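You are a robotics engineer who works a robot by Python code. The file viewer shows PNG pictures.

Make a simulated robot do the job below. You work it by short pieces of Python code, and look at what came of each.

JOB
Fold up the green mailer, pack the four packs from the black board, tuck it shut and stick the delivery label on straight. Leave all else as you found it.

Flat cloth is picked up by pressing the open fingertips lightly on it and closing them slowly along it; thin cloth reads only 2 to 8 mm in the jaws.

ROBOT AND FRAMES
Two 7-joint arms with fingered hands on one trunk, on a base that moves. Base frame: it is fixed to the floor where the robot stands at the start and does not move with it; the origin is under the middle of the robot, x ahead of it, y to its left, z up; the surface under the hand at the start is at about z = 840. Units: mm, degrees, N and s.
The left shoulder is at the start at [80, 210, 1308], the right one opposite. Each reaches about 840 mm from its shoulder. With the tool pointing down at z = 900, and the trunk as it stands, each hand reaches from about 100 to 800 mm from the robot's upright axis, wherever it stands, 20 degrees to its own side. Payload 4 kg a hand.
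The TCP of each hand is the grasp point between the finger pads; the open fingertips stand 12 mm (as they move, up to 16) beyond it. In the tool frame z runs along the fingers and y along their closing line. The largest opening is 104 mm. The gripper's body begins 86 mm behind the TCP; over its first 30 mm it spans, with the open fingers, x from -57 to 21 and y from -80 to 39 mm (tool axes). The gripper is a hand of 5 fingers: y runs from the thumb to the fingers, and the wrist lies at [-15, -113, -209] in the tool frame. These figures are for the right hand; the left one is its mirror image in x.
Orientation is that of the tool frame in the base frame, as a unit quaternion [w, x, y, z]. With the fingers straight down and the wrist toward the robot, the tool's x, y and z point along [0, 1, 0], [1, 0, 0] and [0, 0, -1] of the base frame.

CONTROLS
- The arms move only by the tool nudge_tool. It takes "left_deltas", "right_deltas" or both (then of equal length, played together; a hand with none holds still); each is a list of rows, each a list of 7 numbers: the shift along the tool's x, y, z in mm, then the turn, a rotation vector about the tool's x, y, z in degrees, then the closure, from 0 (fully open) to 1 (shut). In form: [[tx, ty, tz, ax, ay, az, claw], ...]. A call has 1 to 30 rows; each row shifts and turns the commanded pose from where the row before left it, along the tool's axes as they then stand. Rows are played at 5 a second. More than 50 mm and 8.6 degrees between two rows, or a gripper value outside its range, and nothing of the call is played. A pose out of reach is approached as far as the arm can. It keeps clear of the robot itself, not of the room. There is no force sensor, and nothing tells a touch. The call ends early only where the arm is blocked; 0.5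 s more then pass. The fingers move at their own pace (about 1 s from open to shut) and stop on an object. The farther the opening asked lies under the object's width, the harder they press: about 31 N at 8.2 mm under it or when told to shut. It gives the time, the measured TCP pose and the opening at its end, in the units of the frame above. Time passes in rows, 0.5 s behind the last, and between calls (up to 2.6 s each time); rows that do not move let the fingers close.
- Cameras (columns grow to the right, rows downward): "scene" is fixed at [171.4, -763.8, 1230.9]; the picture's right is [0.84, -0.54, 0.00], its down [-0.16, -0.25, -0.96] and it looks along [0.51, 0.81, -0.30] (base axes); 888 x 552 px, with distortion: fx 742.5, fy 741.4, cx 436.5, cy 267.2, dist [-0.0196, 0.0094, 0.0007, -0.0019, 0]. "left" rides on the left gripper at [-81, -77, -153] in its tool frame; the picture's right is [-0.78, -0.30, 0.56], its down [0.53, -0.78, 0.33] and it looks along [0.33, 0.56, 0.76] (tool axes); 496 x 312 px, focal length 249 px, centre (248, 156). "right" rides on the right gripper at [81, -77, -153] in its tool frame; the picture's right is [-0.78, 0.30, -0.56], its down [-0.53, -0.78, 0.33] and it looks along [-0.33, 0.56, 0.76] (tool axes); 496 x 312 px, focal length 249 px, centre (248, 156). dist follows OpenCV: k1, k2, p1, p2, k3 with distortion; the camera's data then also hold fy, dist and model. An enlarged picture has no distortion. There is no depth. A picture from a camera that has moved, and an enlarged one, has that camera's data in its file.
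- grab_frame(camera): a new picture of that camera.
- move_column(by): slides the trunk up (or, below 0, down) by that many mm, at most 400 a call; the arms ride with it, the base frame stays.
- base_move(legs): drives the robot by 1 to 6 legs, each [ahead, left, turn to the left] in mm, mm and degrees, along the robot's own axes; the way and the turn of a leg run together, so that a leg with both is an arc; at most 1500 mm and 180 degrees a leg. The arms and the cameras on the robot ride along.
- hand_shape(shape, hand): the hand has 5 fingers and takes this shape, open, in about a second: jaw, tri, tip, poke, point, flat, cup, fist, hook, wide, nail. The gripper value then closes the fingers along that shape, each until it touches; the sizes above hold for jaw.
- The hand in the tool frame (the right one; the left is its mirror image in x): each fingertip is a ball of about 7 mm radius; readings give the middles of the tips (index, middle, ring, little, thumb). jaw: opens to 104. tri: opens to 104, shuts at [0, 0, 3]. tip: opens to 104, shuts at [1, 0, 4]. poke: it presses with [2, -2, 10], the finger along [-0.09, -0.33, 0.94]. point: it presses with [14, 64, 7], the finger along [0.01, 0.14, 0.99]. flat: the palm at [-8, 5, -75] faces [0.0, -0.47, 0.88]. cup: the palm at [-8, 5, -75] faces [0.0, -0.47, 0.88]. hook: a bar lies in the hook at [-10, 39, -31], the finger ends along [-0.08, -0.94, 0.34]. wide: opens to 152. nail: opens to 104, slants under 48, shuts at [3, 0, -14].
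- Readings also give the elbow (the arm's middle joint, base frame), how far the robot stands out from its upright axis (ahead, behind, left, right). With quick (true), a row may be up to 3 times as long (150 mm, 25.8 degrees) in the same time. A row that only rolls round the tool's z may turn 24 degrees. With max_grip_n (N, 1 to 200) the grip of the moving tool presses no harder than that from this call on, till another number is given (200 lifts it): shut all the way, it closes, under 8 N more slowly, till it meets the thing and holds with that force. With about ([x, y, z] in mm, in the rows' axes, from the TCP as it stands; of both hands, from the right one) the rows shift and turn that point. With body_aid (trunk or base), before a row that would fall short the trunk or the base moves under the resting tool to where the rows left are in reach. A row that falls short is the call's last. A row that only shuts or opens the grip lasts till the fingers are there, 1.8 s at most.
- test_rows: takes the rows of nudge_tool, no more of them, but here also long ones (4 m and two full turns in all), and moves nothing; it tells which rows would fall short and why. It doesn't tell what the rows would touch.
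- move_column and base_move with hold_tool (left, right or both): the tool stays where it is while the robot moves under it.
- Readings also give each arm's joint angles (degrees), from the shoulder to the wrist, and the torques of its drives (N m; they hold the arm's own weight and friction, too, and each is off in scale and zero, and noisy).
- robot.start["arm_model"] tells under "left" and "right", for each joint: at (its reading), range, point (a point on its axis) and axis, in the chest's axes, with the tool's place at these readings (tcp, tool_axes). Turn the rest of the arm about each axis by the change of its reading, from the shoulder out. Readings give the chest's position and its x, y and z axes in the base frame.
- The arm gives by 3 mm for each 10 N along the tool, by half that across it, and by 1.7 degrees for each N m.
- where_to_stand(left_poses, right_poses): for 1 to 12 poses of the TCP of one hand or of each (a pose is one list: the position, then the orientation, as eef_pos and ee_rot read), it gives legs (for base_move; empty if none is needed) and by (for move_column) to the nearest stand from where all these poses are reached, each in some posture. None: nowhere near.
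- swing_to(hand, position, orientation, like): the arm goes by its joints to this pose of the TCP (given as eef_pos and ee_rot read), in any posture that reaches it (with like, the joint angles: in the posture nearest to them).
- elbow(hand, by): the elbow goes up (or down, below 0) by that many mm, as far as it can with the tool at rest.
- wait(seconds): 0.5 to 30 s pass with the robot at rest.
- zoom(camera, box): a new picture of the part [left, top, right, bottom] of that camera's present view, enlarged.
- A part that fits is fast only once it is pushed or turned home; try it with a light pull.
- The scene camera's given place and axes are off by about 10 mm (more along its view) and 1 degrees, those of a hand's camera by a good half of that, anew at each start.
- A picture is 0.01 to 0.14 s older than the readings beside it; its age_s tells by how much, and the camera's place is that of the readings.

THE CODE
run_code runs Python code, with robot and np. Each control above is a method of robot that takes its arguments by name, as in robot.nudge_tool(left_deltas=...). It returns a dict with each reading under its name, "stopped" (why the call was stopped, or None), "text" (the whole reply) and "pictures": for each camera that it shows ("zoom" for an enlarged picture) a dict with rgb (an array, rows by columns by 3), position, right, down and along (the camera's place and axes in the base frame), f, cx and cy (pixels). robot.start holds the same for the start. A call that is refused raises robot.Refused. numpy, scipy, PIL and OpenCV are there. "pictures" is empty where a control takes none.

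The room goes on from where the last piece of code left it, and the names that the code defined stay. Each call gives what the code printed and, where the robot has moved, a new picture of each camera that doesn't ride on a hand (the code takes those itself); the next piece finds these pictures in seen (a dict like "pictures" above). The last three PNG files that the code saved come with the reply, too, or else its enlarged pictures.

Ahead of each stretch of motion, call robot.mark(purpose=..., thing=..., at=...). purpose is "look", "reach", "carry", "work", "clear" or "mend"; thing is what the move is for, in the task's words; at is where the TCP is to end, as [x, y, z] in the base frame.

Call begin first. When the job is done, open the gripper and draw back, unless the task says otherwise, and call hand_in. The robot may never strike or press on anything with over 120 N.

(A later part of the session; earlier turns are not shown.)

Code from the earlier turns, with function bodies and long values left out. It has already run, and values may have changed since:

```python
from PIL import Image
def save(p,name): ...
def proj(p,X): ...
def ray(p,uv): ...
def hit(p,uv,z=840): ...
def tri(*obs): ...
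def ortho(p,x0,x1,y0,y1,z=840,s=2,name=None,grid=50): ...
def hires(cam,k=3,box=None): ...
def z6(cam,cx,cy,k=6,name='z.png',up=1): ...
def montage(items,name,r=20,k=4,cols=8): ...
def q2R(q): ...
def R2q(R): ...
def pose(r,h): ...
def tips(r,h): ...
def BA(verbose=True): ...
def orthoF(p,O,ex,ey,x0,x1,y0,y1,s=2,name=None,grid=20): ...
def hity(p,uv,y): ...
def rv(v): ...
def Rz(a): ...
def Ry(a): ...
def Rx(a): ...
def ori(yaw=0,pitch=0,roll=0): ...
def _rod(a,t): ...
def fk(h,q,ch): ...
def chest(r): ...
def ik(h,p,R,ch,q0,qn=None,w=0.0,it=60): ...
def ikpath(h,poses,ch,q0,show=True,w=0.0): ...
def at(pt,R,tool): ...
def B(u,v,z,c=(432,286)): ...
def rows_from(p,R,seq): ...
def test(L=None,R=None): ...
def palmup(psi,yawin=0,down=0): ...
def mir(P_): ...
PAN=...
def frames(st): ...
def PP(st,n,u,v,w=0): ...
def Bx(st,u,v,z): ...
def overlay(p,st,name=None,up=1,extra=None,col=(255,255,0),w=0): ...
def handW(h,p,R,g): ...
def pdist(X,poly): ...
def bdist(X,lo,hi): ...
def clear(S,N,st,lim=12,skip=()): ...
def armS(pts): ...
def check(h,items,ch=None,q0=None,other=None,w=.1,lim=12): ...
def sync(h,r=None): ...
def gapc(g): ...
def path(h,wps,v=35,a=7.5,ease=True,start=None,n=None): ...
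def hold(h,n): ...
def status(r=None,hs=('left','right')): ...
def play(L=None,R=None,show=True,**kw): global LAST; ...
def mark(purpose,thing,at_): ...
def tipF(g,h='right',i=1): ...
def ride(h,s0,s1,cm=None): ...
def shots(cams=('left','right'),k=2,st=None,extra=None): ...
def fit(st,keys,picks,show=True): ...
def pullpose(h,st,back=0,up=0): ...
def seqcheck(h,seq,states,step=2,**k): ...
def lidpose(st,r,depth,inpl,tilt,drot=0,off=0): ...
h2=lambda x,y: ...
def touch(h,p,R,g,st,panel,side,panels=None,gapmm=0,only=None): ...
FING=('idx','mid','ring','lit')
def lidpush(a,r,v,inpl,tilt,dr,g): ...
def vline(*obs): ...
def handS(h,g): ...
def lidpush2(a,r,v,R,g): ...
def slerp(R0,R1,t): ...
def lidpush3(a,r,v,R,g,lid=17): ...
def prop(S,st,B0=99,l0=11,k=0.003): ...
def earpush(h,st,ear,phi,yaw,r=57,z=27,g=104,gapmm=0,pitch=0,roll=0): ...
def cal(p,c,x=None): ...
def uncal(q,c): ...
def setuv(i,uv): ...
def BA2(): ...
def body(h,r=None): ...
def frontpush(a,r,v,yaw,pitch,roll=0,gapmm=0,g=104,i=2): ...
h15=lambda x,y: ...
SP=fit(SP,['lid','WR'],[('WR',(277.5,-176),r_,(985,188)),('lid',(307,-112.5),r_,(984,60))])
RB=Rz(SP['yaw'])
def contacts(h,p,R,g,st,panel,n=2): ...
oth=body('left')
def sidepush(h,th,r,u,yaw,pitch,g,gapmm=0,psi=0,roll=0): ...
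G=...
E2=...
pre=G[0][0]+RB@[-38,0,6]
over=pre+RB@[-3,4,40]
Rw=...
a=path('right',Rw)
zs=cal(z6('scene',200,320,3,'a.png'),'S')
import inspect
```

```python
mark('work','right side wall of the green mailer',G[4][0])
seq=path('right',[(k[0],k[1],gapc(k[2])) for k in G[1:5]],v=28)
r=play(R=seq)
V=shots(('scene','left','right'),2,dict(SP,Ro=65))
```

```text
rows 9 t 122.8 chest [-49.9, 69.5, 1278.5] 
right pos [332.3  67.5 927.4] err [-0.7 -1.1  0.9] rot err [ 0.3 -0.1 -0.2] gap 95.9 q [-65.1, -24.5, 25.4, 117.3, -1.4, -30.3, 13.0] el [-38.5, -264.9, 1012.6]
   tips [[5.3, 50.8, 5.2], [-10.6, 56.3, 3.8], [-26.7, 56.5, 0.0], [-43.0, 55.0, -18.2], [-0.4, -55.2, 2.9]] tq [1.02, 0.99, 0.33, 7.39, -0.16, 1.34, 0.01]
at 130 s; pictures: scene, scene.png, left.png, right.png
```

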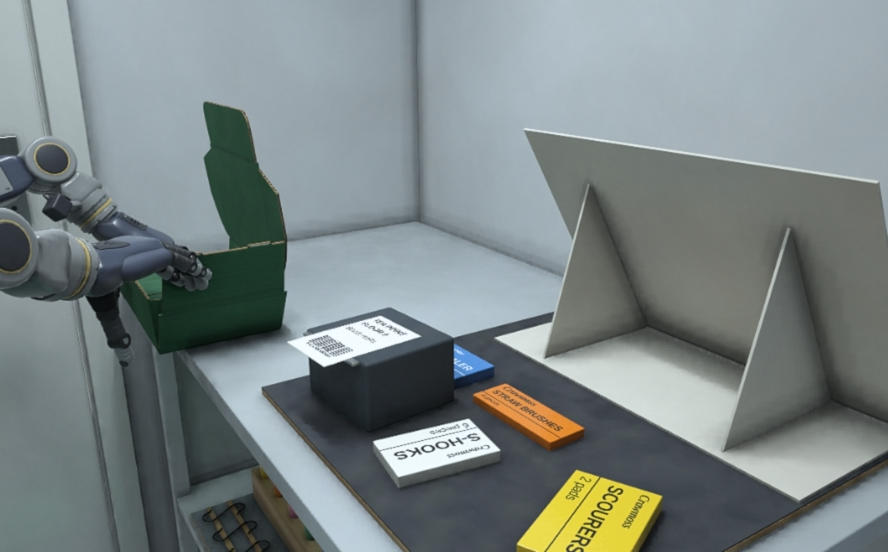

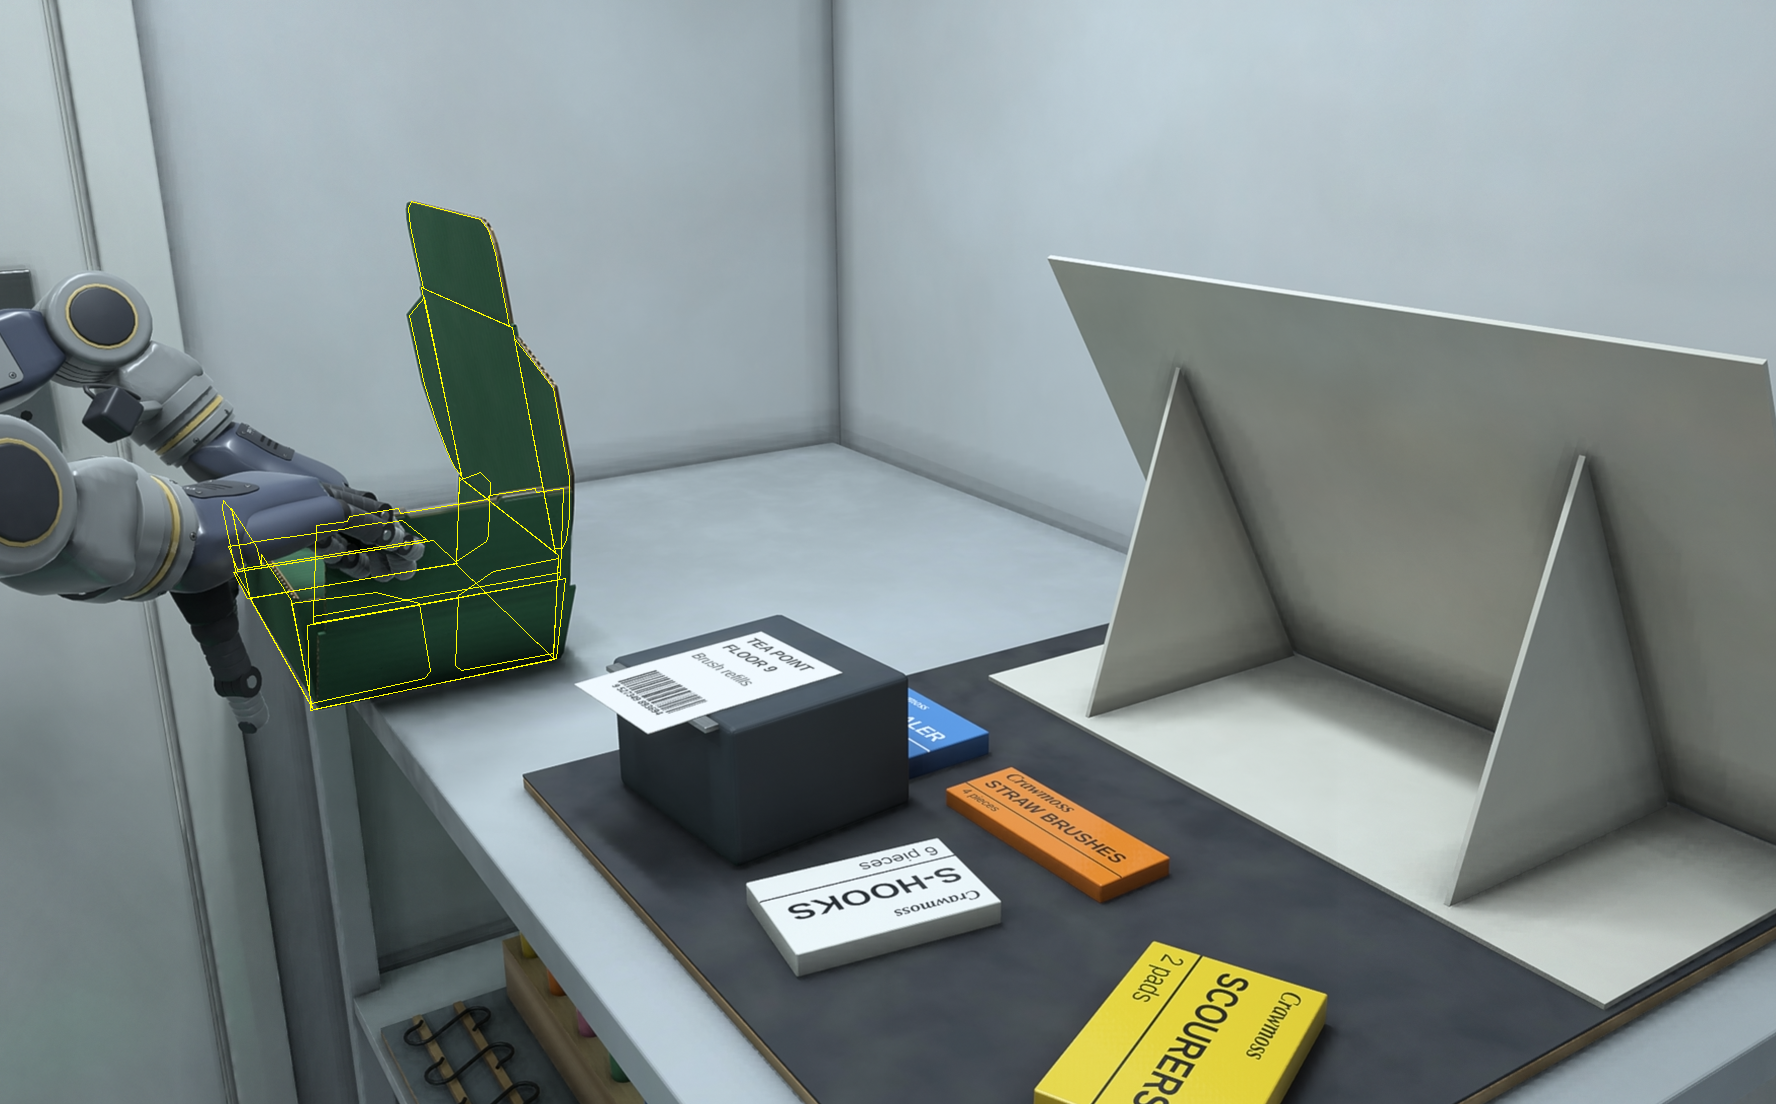

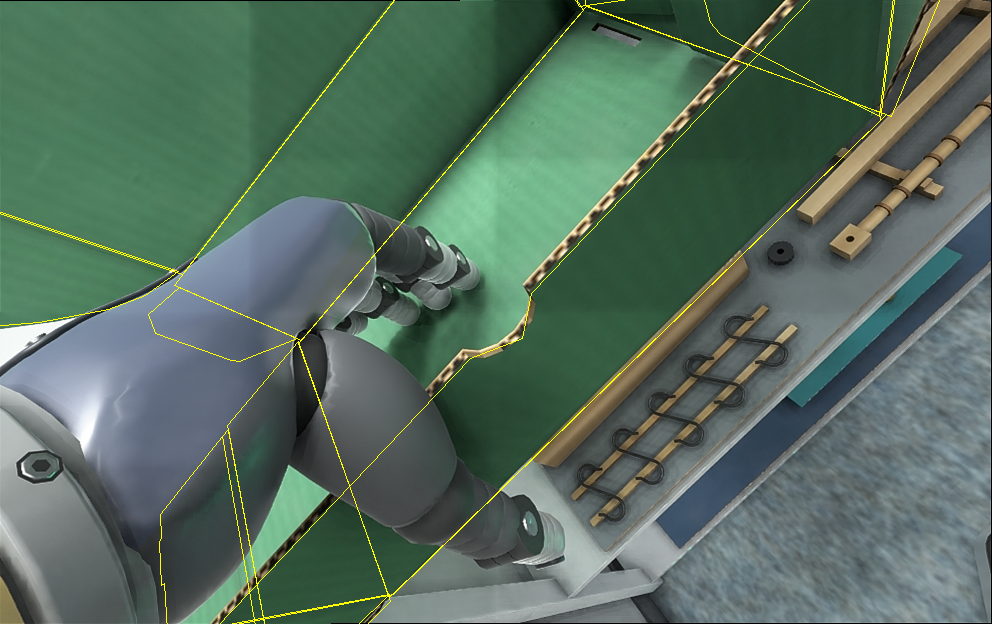

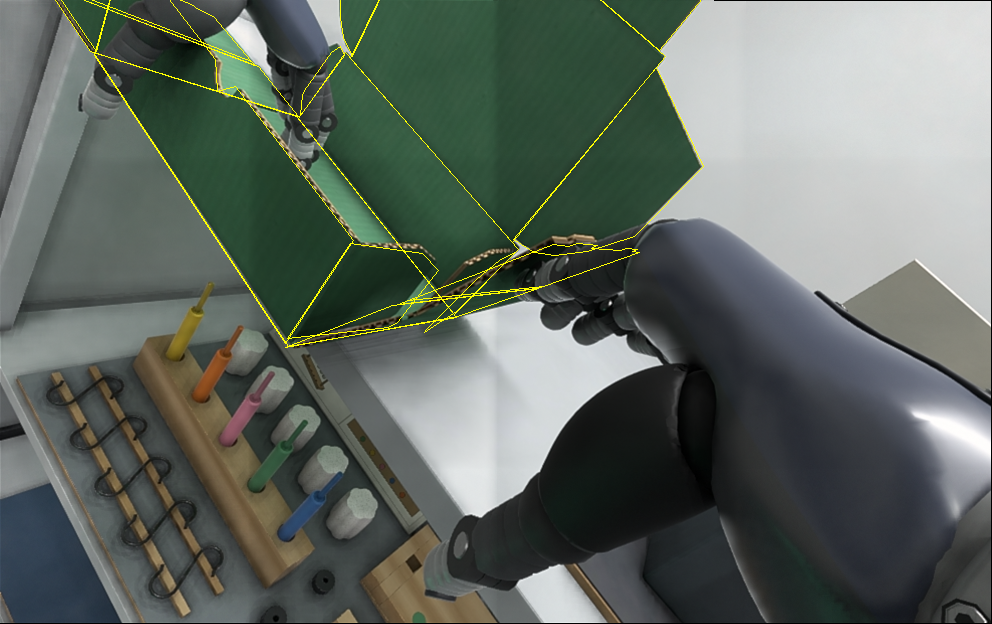

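```python
zs=cal(z6('scene',200,290,4,'z.png',1.5),'S')
zr=cal(z6('right',230,135,2.5,'z2.png',2),'R')
print(PAN['Ri'],PAN['Ro'],PAN['Rs'])
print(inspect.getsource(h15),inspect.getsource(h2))
```

```text
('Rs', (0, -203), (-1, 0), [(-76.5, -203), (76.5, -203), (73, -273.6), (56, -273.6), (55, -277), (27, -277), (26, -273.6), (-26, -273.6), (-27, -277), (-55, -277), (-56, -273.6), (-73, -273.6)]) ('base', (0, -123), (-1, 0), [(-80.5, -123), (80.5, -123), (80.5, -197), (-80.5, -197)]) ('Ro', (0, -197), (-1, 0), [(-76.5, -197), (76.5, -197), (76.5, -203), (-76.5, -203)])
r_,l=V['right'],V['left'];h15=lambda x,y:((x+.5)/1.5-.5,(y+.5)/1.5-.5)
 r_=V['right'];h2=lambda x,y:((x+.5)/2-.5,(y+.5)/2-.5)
at 133 s; pictures: z.png, z2.png
```

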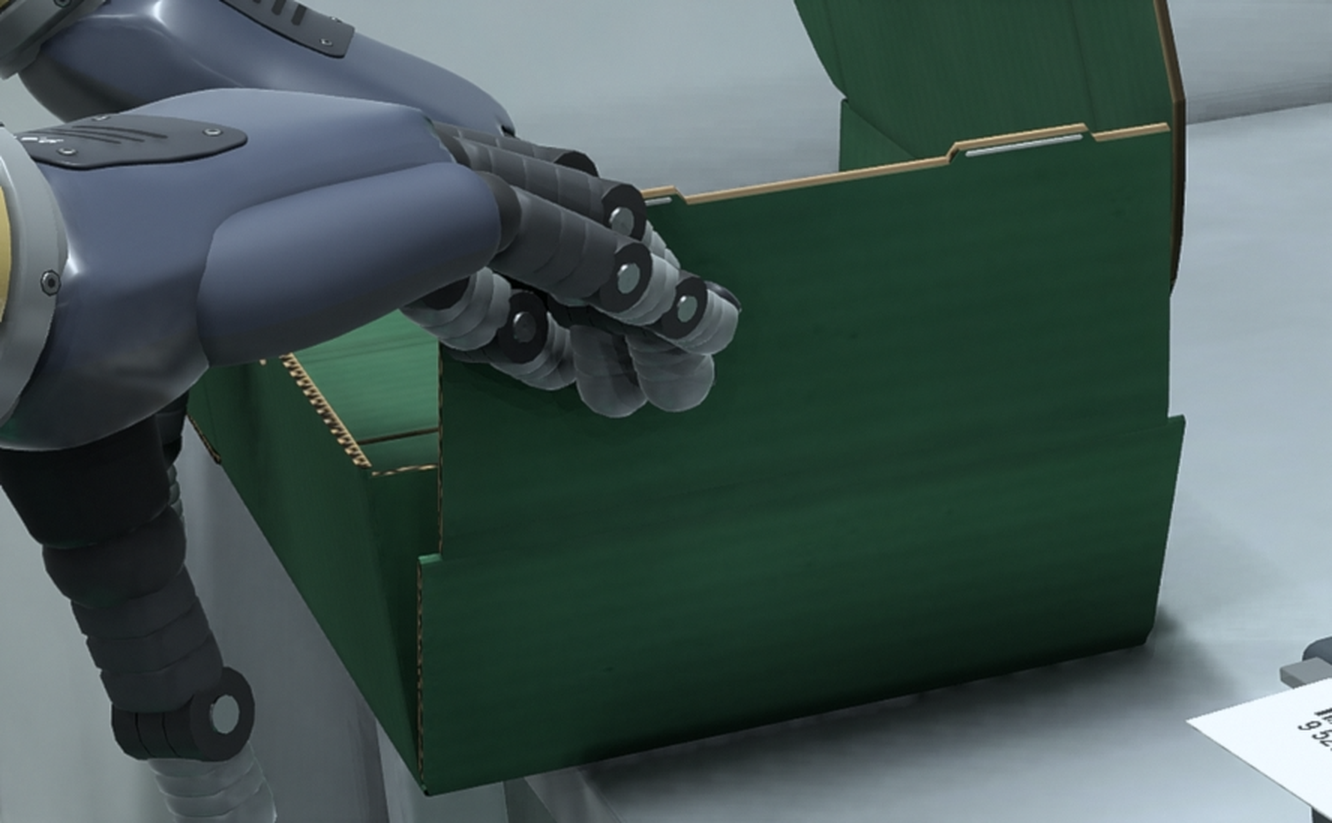

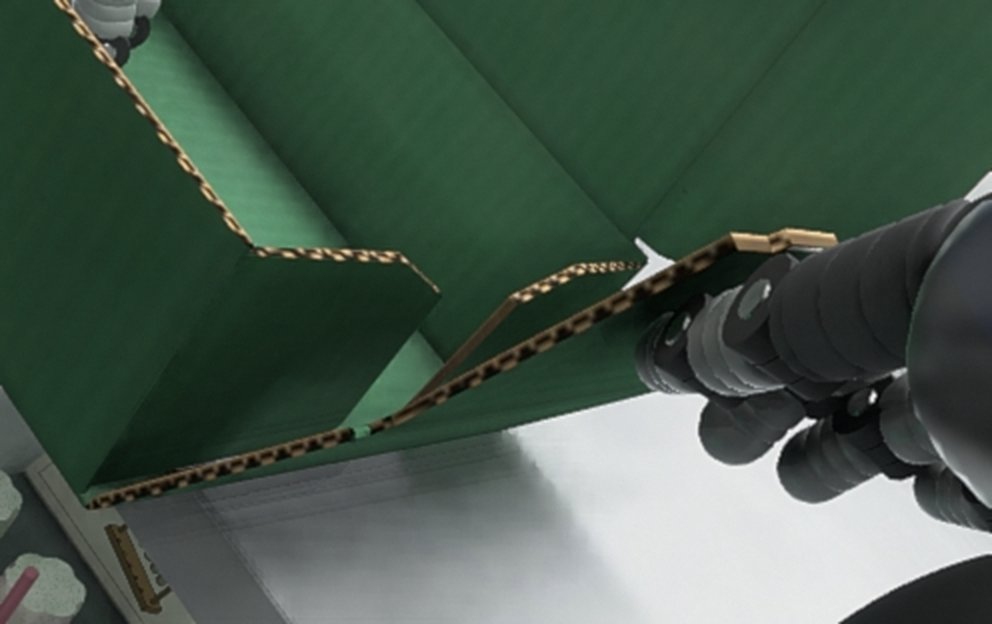

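```python
pk=[('Ro',(-80.5,-123,0),zs,h15(424,793)),('Ro',(80.5,-123,0),zs,h15(1148,640)),('Ro',(-80.5,-197,0),zs,h15(421,560)),('Ro',(80.5,-197,0),zs,h15(1183,417)),('Ri',(73,-273.6,0),zs,h15(1168,127)),('Ri',(26,-273.6,0),zs,h15(946,160)),('Ri',(-26,-273.6,0),zs,h15(687,199)),
('Ro',(-80.5,-123,0),zr,h2(87,503)),('Ro',(-80.5,-197,0),zr,h2(352,433)),('Ri',(-73,-273.6,0),zr,h2(732,239))]
print(PAN['FR'],PAN['BR'])
s1=fit(dict(SP,Ro=58,Rs=9,Ri=9),['x','y','yaw','Ro','Rs','Ri'],pk)
print(PAN['F'])
```

```text
('F', (0, -120), (-1, 0), [(-82, -120), (-82, -190), (-86, -194.5), (-133.5, -194.5), (-146.5, -170), (-149.7, -120)]) ('B', (0, -120), (-1, 0), [(149.7, -120), (146.5, -170), (133.5, -194.5), (86, -194.5), (82, -190), (82, -120)])
{'x': 430.52, 'y': 288.07, 'yaw': -1.05, 'Ro': 60.74, 'Rs': 7.61, 'Ri': 3.44} res mm [0.5 0.1 0.2 0.4 0.3 0.3 0.5 0.7 1.  0.8]
('base', (-79, 0), (0, 1), [(-79, -120.5), (-79, 120.5), (-152, 120.5), (-152, 11), (-141, 0), (-152, -11), (-152, -120.5)])
at 133 s; pictures: none, as the robot has not moved
```

```python
pk2=pk+[('F',(-152,-120.5,0),zr,h2(253,249)),('F',(-152,-120.5,0),zs,h15(370,472)),('FR',(-146.5,-170,0),zr,h2(402,257)),('FR',(-133.5,-194.5,0),zr,h2(438,292)),('BR',(146.5,-170,0),zr,h2(575,268)),('BR',(133.5,-194.5,0),zr,h2(513,299)),('BR',(149.7,-120,0),zr,h2(643,265))]
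s1=fit(s1,['x','y','yaw','Ro','Rs','Ri','F','FR','B','BR'],pk2)
for n,c in [('FR',(-133.5,-194.5)),('FR',(-149.7,-120)),('FR',(-82,-190)),('BR',(133.5,-194.5)),('BR',(149.7,-120)),('BR',(82,-190))]:
    X=PP(s1,n,*c,0);print(n,c,(Rz(s1['yaw']).T@(X-[s1['x'],s1['y'],841.5])).round(1))
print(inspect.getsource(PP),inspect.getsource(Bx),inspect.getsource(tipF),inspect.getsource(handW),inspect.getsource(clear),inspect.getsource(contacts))
```

```text
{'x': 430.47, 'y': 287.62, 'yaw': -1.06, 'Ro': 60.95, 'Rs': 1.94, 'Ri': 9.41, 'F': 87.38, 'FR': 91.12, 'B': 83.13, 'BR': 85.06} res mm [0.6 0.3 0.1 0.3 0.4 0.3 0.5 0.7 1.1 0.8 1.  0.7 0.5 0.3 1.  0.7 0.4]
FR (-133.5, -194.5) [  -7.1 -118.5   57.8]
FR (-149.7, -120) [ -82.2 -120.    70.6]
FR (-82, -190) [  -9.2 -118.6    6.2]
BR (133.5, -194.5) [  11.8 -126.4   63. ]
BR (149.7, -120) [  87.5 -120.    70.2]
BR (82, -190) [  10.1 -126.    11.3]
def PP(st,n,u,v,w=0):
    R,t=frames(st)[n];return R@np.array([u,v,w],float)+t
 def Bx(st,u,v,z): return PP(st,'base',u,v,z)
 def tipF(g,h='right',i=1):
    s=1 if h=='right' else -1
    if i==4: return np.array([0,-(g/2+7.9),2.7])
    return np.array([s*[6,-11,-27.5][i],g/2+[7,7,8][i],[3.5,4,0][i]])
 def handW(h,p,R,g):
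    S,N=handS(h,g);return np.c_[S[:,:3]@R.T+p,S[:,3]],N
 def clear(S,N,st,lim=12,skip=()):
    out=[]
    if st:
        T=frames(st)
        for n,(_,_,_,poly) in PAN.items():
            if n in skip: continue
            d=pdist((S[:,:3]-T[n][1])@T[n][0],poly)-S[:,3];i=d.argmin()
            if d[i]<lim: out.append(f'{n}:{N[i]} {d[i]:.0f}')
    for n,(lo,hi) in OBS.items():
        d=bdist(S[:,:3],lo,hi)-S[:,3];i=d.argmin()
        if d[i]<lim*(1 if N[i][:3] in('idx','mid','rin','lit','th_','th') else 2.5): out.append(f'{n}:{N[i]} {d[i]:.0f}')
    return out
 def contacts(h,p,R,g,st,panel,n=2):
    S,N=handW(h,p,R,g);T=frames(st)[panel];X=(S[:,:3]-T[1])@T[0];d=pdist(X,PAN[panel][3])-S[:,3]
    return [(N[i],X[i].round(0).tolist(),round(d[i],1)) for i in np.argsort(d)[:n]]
at 133 s; pictures: none, as the robot has not moved
```

```python
SP.update({k:s1[k] for k in ['x','y','yaw','F','FR','B','BR']});RB=Rz(SP['yaw'])
def loc(X,st=None):
    st=st or SP
    return Rz(st['yaw']).T@(np.array(X)-[st['x'],st['y'],841.5])
def rollpose(h,psi,r,u,yaw,pitch,g,th=90,gapmm=0,roll=0):
    k='R' if h=='right' else 'L';sv=-1 if k=='R' else 1
    s=dict(SP,**{k+'o':th,k+'s':psi/2,k+'i':psi/2});R=RB@ori(-sv*yaw,pitch,-sv*roll)
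    p=at(PP(s,k+'i',u,sv*(203+r),-8.5),R,tipF(g,h,1))
    return touch(h,p,R,g,s,k+'i',-1,[k+'i'],gapmm=gapmm,only=FING),R,g,s
for k in G[4:]:
    R=k[1];print('G',loc(k[0]).round(0),'tip',loc(k[0]+R@tipF(k[2],'right',0)).round(0),'yaw',np.degrees(np.arctan2(-R[0,0],R[1,0])).round(0), R[:,2].round(2))
H=[rollpose('right',10,45,-14,50,30,88,th=76),rollpose('right',22,48,-4,70,30,80,th=86),rollpose('right',50,50,2,84,28,72,th=89),rollpose('right',90,50,3,87,24,58),rollpose('right',135,50,3,89,6,44),rollpose('right',160,50,3,90,1,27),rollpose('right',176,50,3,90,0,13)]
for k in H:
    p,R,g,s=k;print('psi',s['Rs']*2,'tcp',loc(p).round(0),'mid',loc(p+R@tipF(g,'right',1)).round(0),'thumb',loc(p+R@tipF(g,'right',4)).round(0),contacts('right',p,R,g,s,'Ri',3))
o=check('right',[(str(k[3]['Rs']*2),)+k for k in H],w=.01,other=body('left'))
```

```text
G [ -93. -221.   85.] tip [ -57. -186.  108.] yaw 36.0 [ 0.38  0.28 -0.88]
G [ -56. -196.  107.] tip [ -38. -155.  127.] yaw 58.0 [ 0.25  0.4  -0.88]
G [ -24. -173.  114.] tip [ -21. -132.  132.] yaw 76.0 [ 0.11  0.46 -0.88]
psi 10.0 tcp [ -52. -193.   99.] mid [ -14. -164.  121.] thumb [ -80. -226.   71.] [('idx_tip', [-27.0, -248.0, -9.0], np.float64(-0.0)), ('idx', [-30.0, -254.0, -11.0], np.float64(2.1)), ('idx', [-32.0, -261.0, -14.0], np.float64(4.3))]
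psi 22.0 tcp [ -29. -162.  110.] mid [  -4. -126.  130.] thumb [ -43. -200.   83.] [('idx_tip', [-20.0, -253.0, -9.0], np.float64(0.0)), ('idx', [-21.0, -259.0, -14.0], np.float64(4.7)), ('mid_tip', [-4.0, -251.0, -14.0], np.float64(5.2))]
psi 50.0 tcp [ -13. -129.  103.] mid [  2. -90. 119.] thumb [ -17. -166.   80.] [('idx_tip', [-15.0, -254.0, -9.0], np.float64(0.0)), ('mid_tip', [2.0, -253.0, -9.0], np.float64(0.7)), ('ring_tip', [18.0, -254.0, -14.0], np.float64(5.5))]
psi 90.0 tcp [ -10. -103.   76.] mid [  3. -69.  87.] thumb [ -11. -135.   58.] [('mid_tip', [3.0, -253.0, -9.0], np.float64(0.0)), ('idx_tip', [-14.0, -254.0, -9.0], np.float64(0.5)), ('ring_tip', [19.0, -251.0, -13.0], np.float64(4.1))]
psi 135.0 tcp [  -9. -105.   48.] mid [  3. -76.  47.] thumb [  -9. -134.   42.] [('mid_tip', [3.0, -253.0, -9.0], np.float64(-0.0)), ('idx_tip', [-14.0, -253.0, -9.0], np.float64(0.5)), ('ring_tip', [20.0, -250.0, -12.0], np.float64(3.1))]
psi 160.0 tcp [  -8. -112.   35.] mid [  3. -92.  31.] thumb [  -8. -134.   32.] [('mid_tip', [3.0, -253.0, -9.0], np.float64(-0.0)), ('idx_tip', [-14.0, -253.0, -9.0], np.float64(0.2)), ('ring_tip', [19.0, -250.0, -11.0], np.float64(2.2))]
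psi 176.0 tcp [  -8. -118.   29.] mid [   3. -105.   25.] thumb [  -8. -133.   26.] [('mid_tip', [3.0, -253.0, -9.0], np.float64(-0.0)), ('idx_tip', [-14.0, -253.0, -9.0], np.float64(0.0)), ('ring_tip', [19.0, -249.0, -10.0], np.float64(1.3))]
10.0     [-37  -6  17 108  41 -45 -42]  el [ -18 -168  983] wr [ 253  -67 1065] ['Ri:idx_tip -0'] other idx-cam 150
22.0     [-16  11   4  94  56 -67 -61]  el [  61 -130  980] wr [ 340  -69 1076] ['Ri:idx_tip 0'] other idx_tip-palm 127
50.0     [-17  23   3  78  59 -76 -70]  el [ 124 -110  996] wr [ 406  -40 1076] ['Ri:idx_tip 0'] other idx_tip-palm 96
90.0     [-22  28   4  70  55 -75 -72]  el [ 140  -94 1004] wr [ 420   -4 1062] ['FR:th_tip 8', 'Ro:th_tip 3', 'Rs:th 9', 'Ri:mid_tip 0'] other idx_tip-idx 70
135.0    [-24  34  -2  65  39 -78 -63]  el [ 166  -80 1019] wr [ 430   48 1086] ['FR:th_tip 7', 'BR:th_tip 12', 'Ro:th_tip 2', 'Rs:th 7', 'Ri:mid_tip -0'] other idx-idx 65
160.0    [-24  35  -4  62  36 -79 -62]  el [ 172  -78 1023] wr [ 433   58 1083] ['FR:th_tip 6', 'BR:th_tip 10', 'Ro:th_tip 2', 'Rs:th 8', 'Ri:mid_tip -0'] other idx-idx 71
176.0    [-24  35  -4  62  35 -80 -63]  el [ 171  -80 1022] wr [ 433   56 1080] ['FR:th_tip 5', 'BR:th_tip 9', 'Ro:th_tip 1', 'Rs:th 10', 'Ri:mid_tip -0'] other idx-idx 80
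at 133 s; pictures: none, as the robot has not moved
```

```python
print([j['range'] for j in robot.start['arm_model']['right']['joints']] if 'joints' in robot.start['arm_model']['right'] else robot.start['arm_model']['right'].keys())
seq=path('right',[(k[0],k[1],gapc(k[2])) for k in H],v=22)
print(len(seq)); test(None,seq)
```

```text
dict_keys(['at', 'range', 'point', 'axis', 'slides', 'tcp', 'tool_axes', 'P', 'A', 'T', 'rg'])
15
every row is in reach
right fingertips at the last pose, as now bent (base frame): [[415.0, 228.0, 868.0], [431.0, 224.0, 867.0], [447.0, 224.0, 871.0], [463.0, 223.0, 889.0], [418.0, 113.0, 868.0]]
at 135 s; pictures: scene
```

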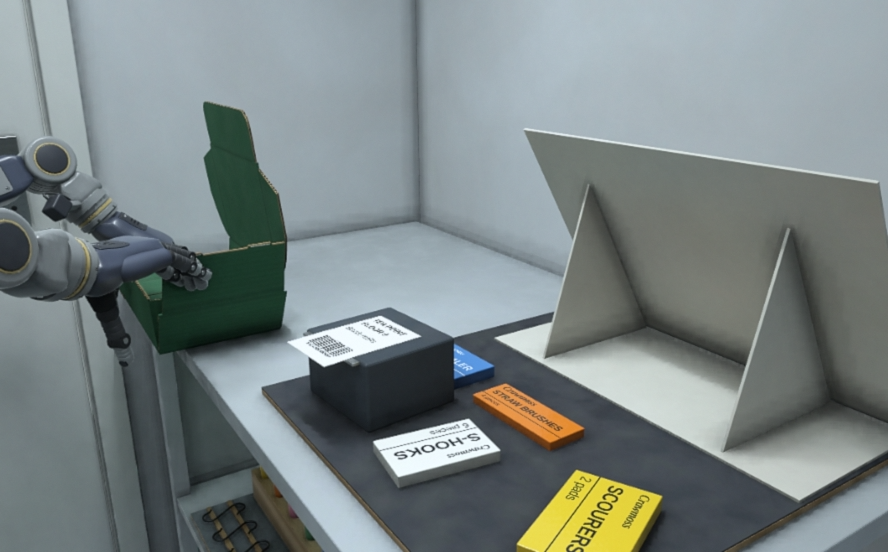

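```python
mark('work','right side wall of the green mailer',H[2][0])
seq=path('right',[(k[0],k[1],gapc(k[2])) for k in H[:3]],v=22)
r=play(R=seq)
V=shots(('left','right'),2,H[2][3]);zs=cal(z6('scene',200,280,3.5,'z.png',1.5),'S')
```

```text
rows 9 t 137.4 chest [-47.6, 69.6, 1279.0] 
right pos [413.7 158.7 945.1] err [-1.3 -0.4  0.9] rot err [0.3 0.2 0.1] gap 70.7 q [-53.1, 33.7, 59.4, 79.2, 36.5, -91.6, -82.9] el [113.6, -4.6, 1023.5]
   tips [[6.5, 45.7, 3.5], [-11.3, 43.9, 4.0], [-26.1, 44.1, -0.5], [-43.1, 44.9, -12.6], [0.0, -42.8, 3.0]] tq [-0.44, 9.75, -2.19, 4.59, 1.37, 0.17, -0.01]
at 143 s; pictures: scene, left.png, right.png, z.png
```

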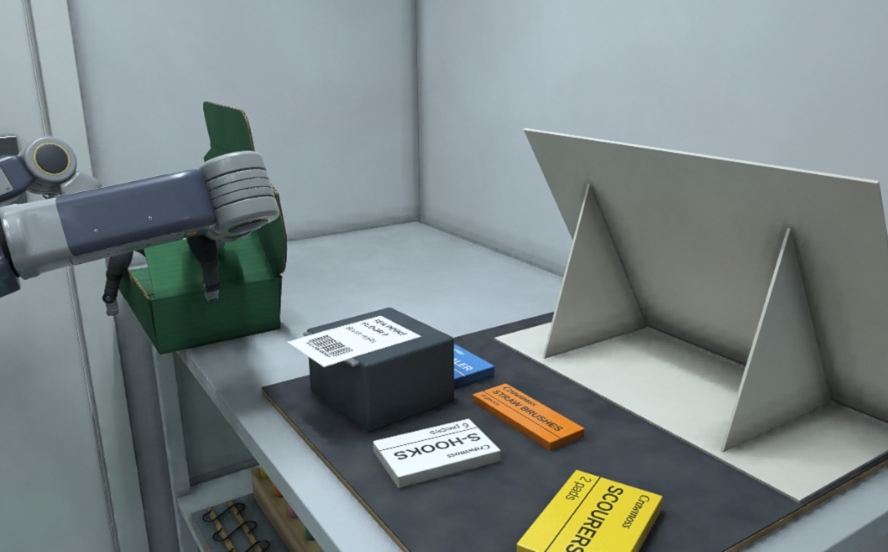

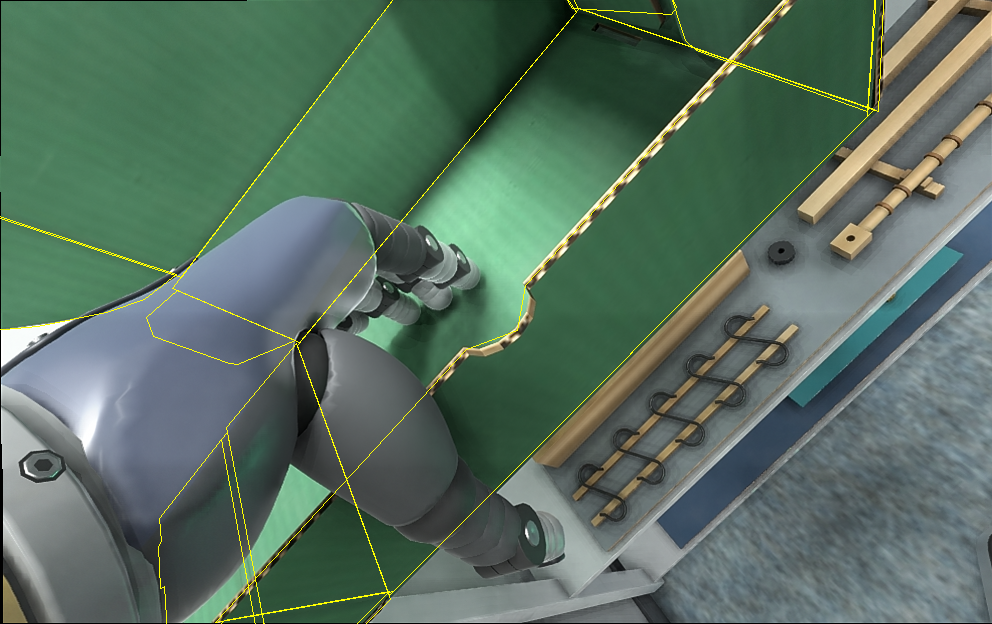

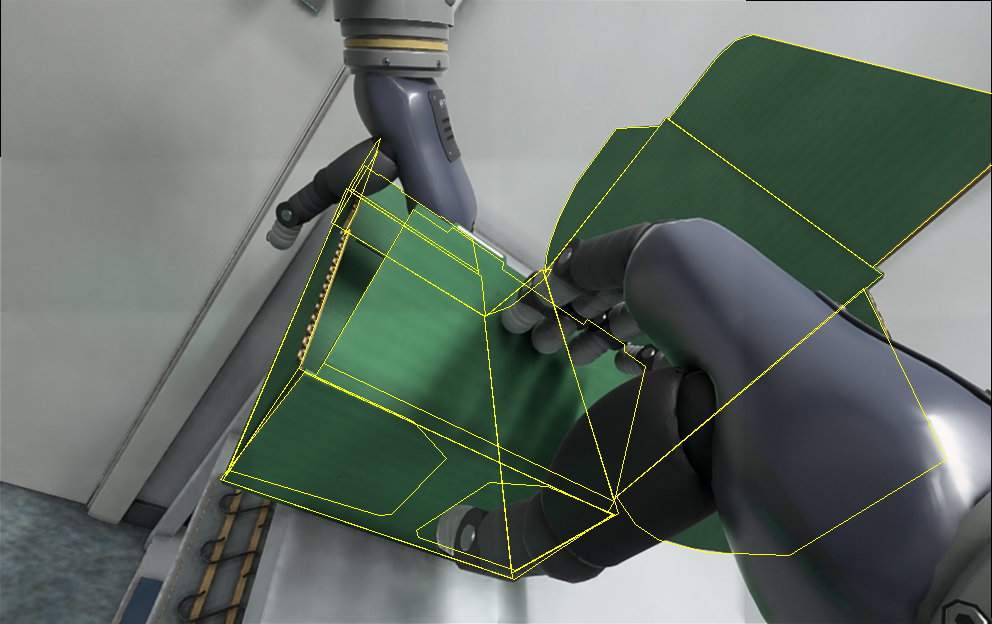

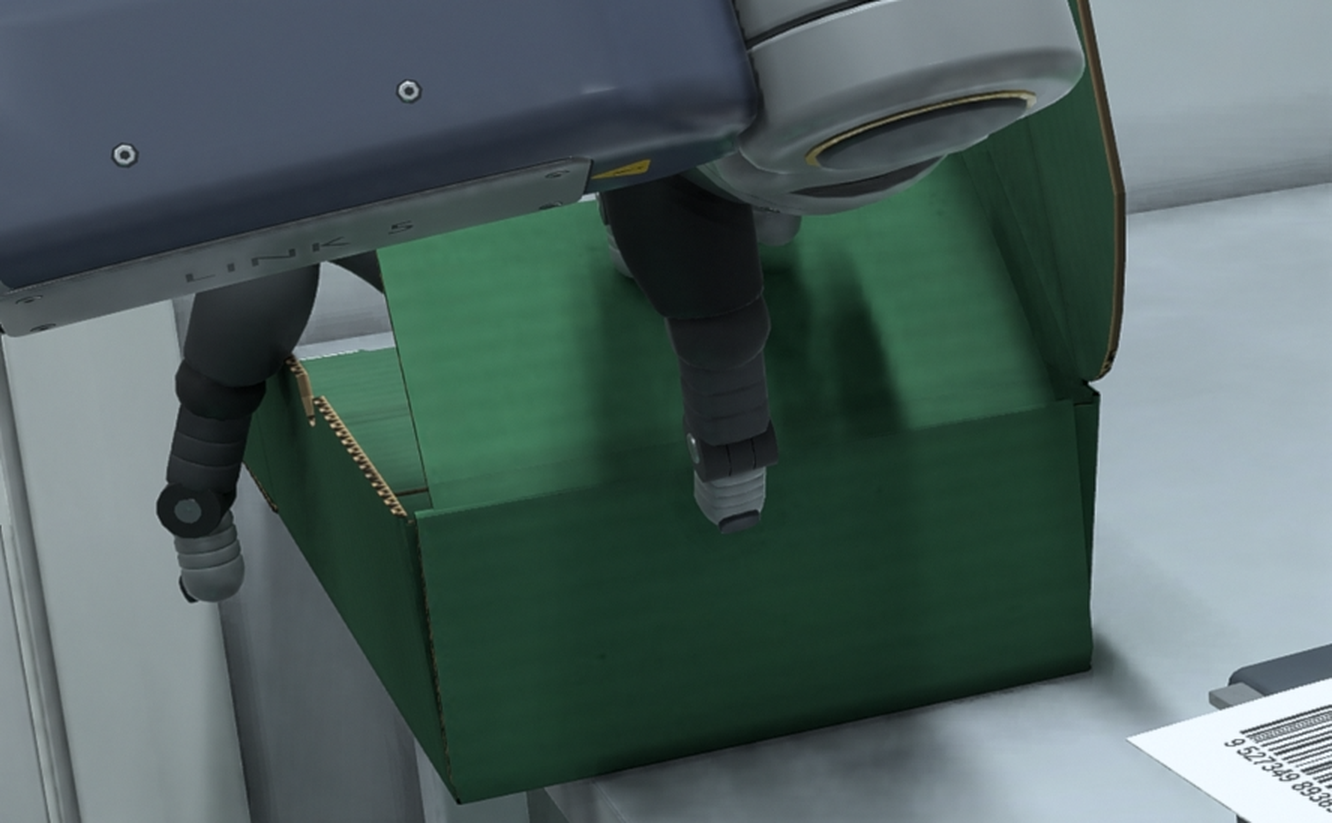

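```python
Hm=rollpose('right',112,50,3,88,15,52)
mark('work','right side wall of the green mailer',H[4][0])
seq=path('right',[(k[0],k[1],gapc(k[2])) for k in [H[3],Hm,H[4]]],v=16)
r=play(R=seq,max_grip_n=18)
V=shots(('left','right'),2,H[4][3]);zs=cal(z6('scene',200,290,3.5,'z.png',1.5),'S')
```

```text
rows 7 t 144.8 chest [-48.7, 70.3, 1278.3] 
right pos [420.  182.8 890.9] err [-0.   0.   1.4] rot err [0.2 0.1 0.2] gap 42.5 q [-51.2, 40.1, 47.0, 66.5, 14.0, -86.8, -78.4] el [134.2, 12.4, 1039.2]
   tips [[5.8, 28.5, 4.0], [-10.7, 30.5, 3.6], [-26.9, 27.8, -0.1], [-41.9, 29.8, -11.4], [-0.3, -27.1, 3.2]] tq [1.32, 11.17, -1.86, 4.48, 0.39, 0.16, -0.05]
at 150 s; pictures: scene, left.png, right.png, z.png
```

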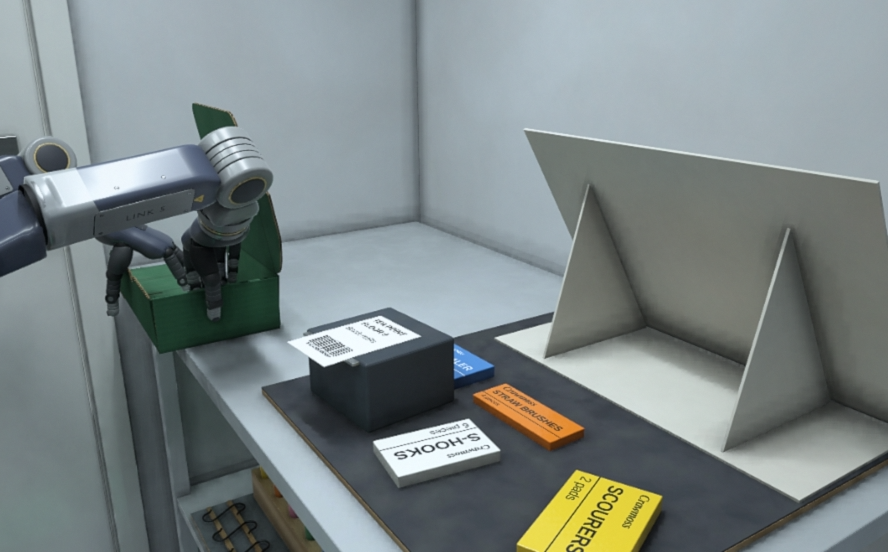

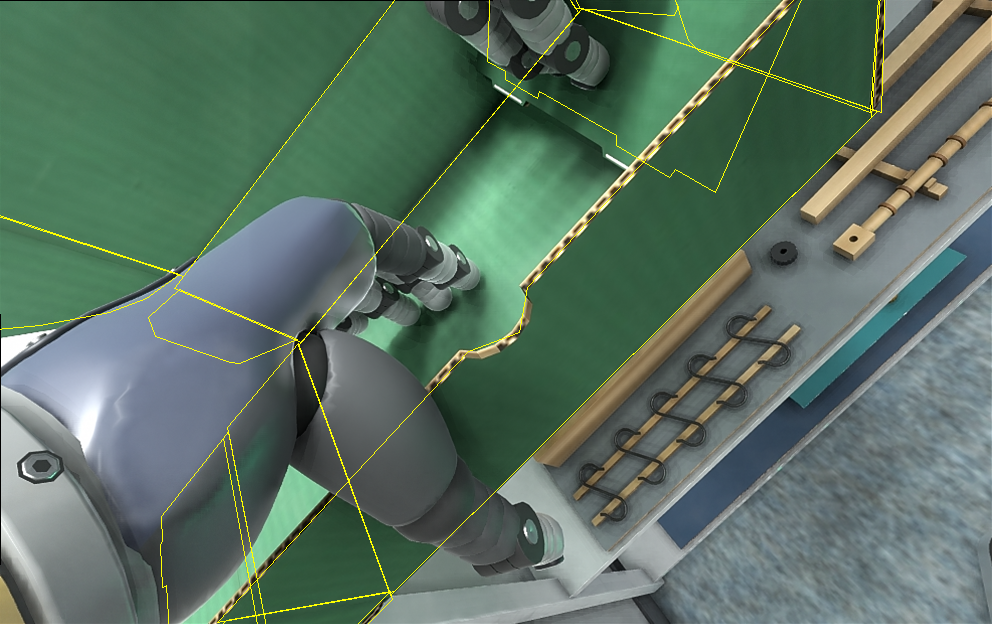

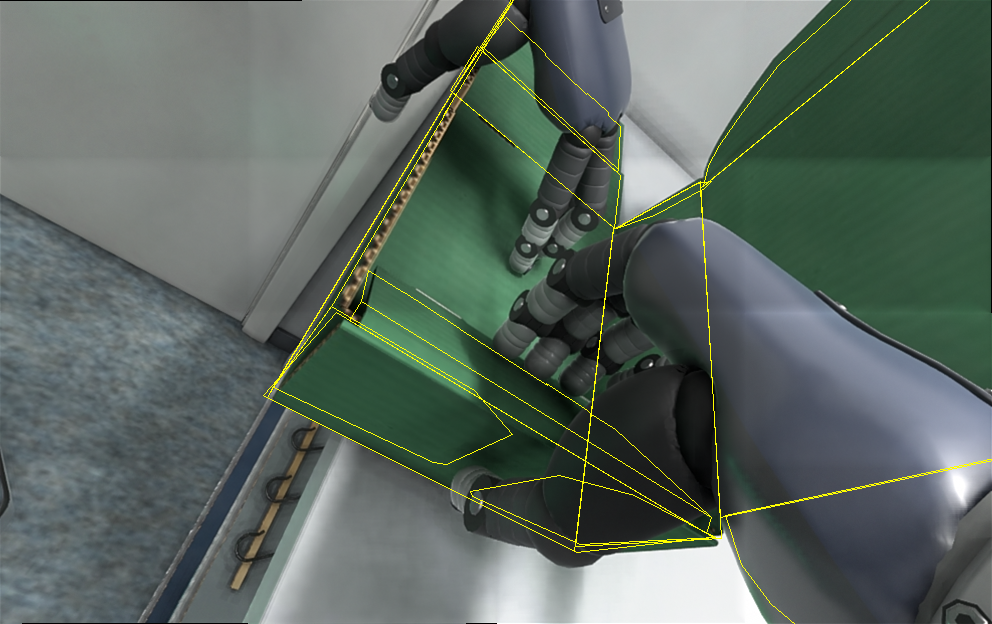

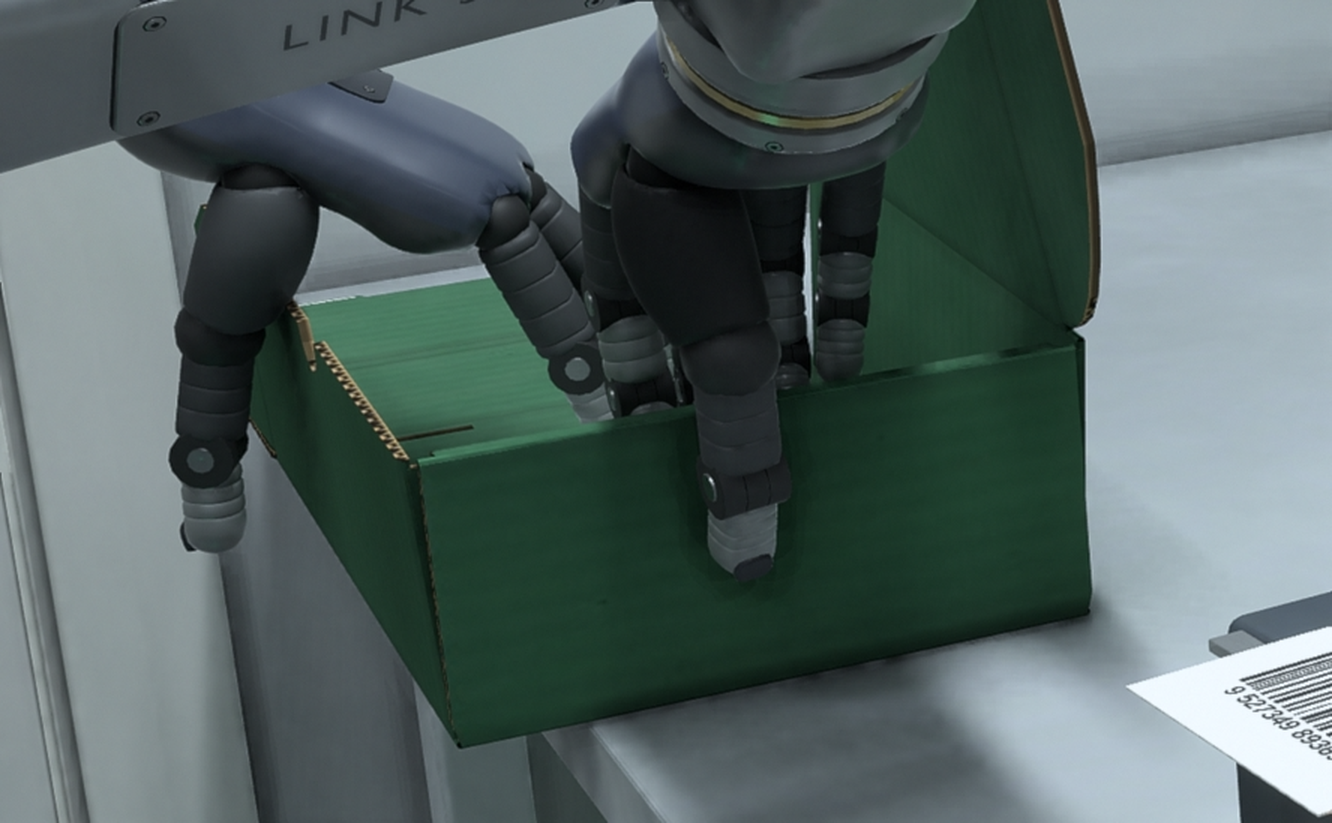

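```python
pE=H[6][0]+RB@np.array([0,-1.2,-1])
mark('work','right side wall of the green mailer',pE)
seq=path('right',[(H[5][0],H[5][1],gapc(H[5][2])),(H[6][0],H[6][1],gapc(12)),(pE,H[6][1],1.0)],v=7)
r=play(R=seq+[seq[-1]]*2,max_grip_n=20)
print(r['text'][:600])
sR=dict(SP,Ro=90,Rs=90,Ri=90,B=87,BR=90,FR=90)
V=shots(('left','right'),2,sR);zl=cal(z6('left',320,40,3,'z.png',2),'L')
```

```text
rows 9 t 152.4 chest [-49.2, 70.7, 1278.4] 
right pos [418.7 172.6 872.9] err [-1.6  4.3  3.5] rot err [ 0.5 -0.  -0.1] gap 25.8 q [-49.8, 40.2, 44.3, 63.8, 9.7, -86.4, -77.8] el [141.4, 9.2, 1039.0]
   tips [[5.9, 20.3, 3.6], [-10.8, 20.8, 4.1], [-27.7, 20.9, 0.1], [-42.3, 18.1, -11.7], [0.2, -13.3, 1.0]] tq [2.31, 8.23, -0.98, 3.9, -0.65, -0.38, -0.13]
clock: 152.4
left_eef_pos: [376.4, 323.9, 852.3]
left_ee_rot: [0.004, 0.802, 0.597, 0.007]
left_finger_gap: 97.6
left_shape: jaw
left_fingertips: [[-6.3, 58.4, 2.8], [11.1, 61.3, 2.8], [28.1, 59.1, 1.1], [42.8, 55.8, -17.7], [0.0, -60.4, 1.2]]
left_joint angles: [3.0, -3.0, 17.1, 104.6, 23.3, -71.2, -38.1]
left_joint torques: [-0.87, -0.28, -0.03, 2.69, -0.55, -0.53, 0.03]
left_elbow: [-5.3, 271.3, 981.3]
right_eef_pos: [418.7, 172.6, 872.9]
right_ee_rot: [0.0, 0.01, 1.0, 0.004]
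right_finger_gap: 25.8
right_shape: jaw
right_fingertips: [[5.9, 20.3, 3.6], [-10.8, 20.8, 4.1], [-27.7, 20.9, 0.1],
at 153 s; pictures: scene, left.png, right.png, z.png
```

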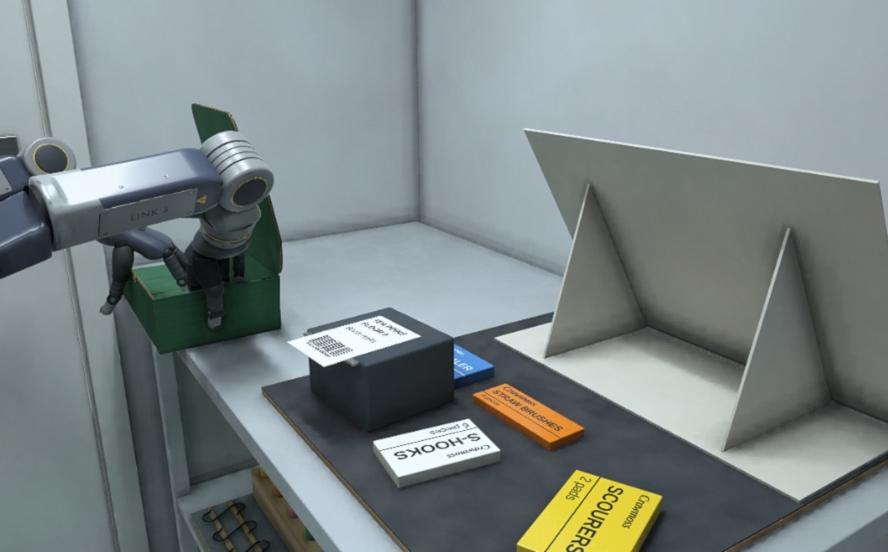

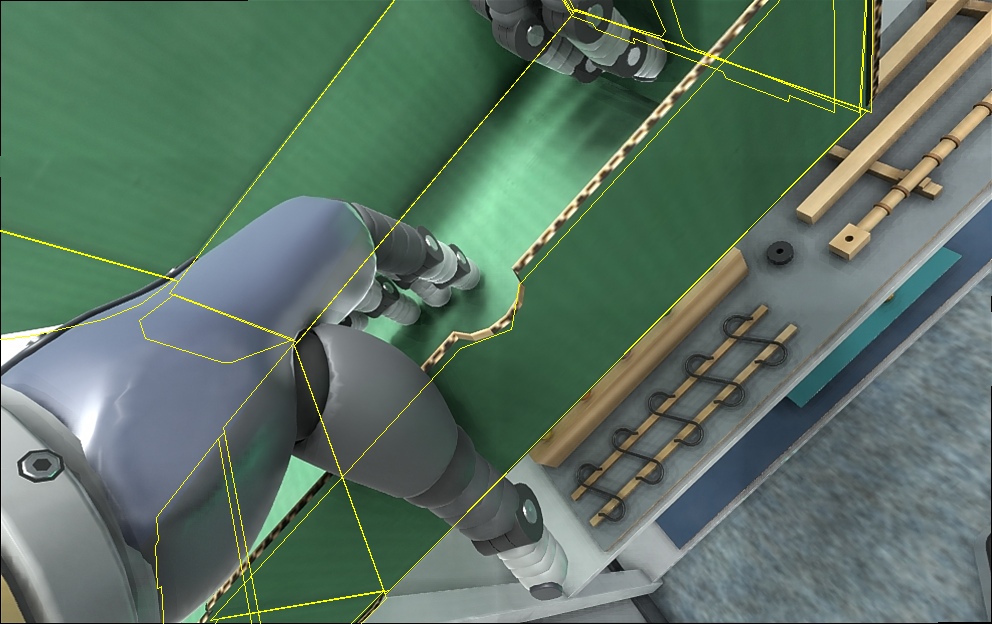

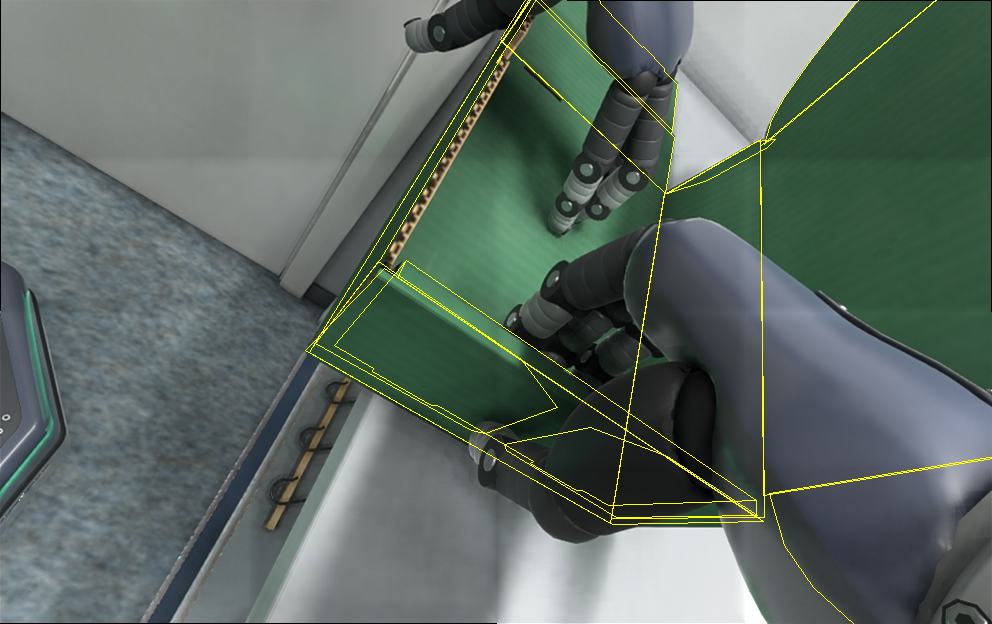

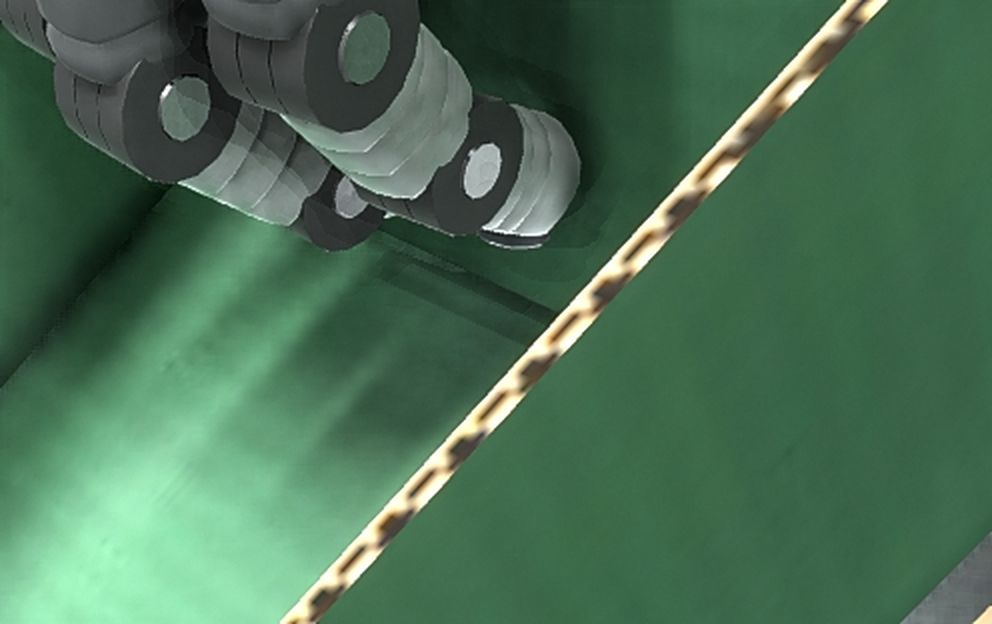

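```python
zs=cal(z6('scene',200,305,4,'z.png',1.5),'S')
zr=cal(z6('right',220,170,3,'z2.png',2),'R')
p=robot.zoom(camera='left',box=[225,0,425,126])['pictures']['zoom'];zl=cal(p,'L')
I=np.clip((p['rgb']/255.)**0.55*300,0,255).astype('uint8');Image.fromarray(I).resize((992,624),Image.LANCZOS).save('z3.png')
```

```text
at 153 s; pictures: z.png, z2.png, z3.png
```

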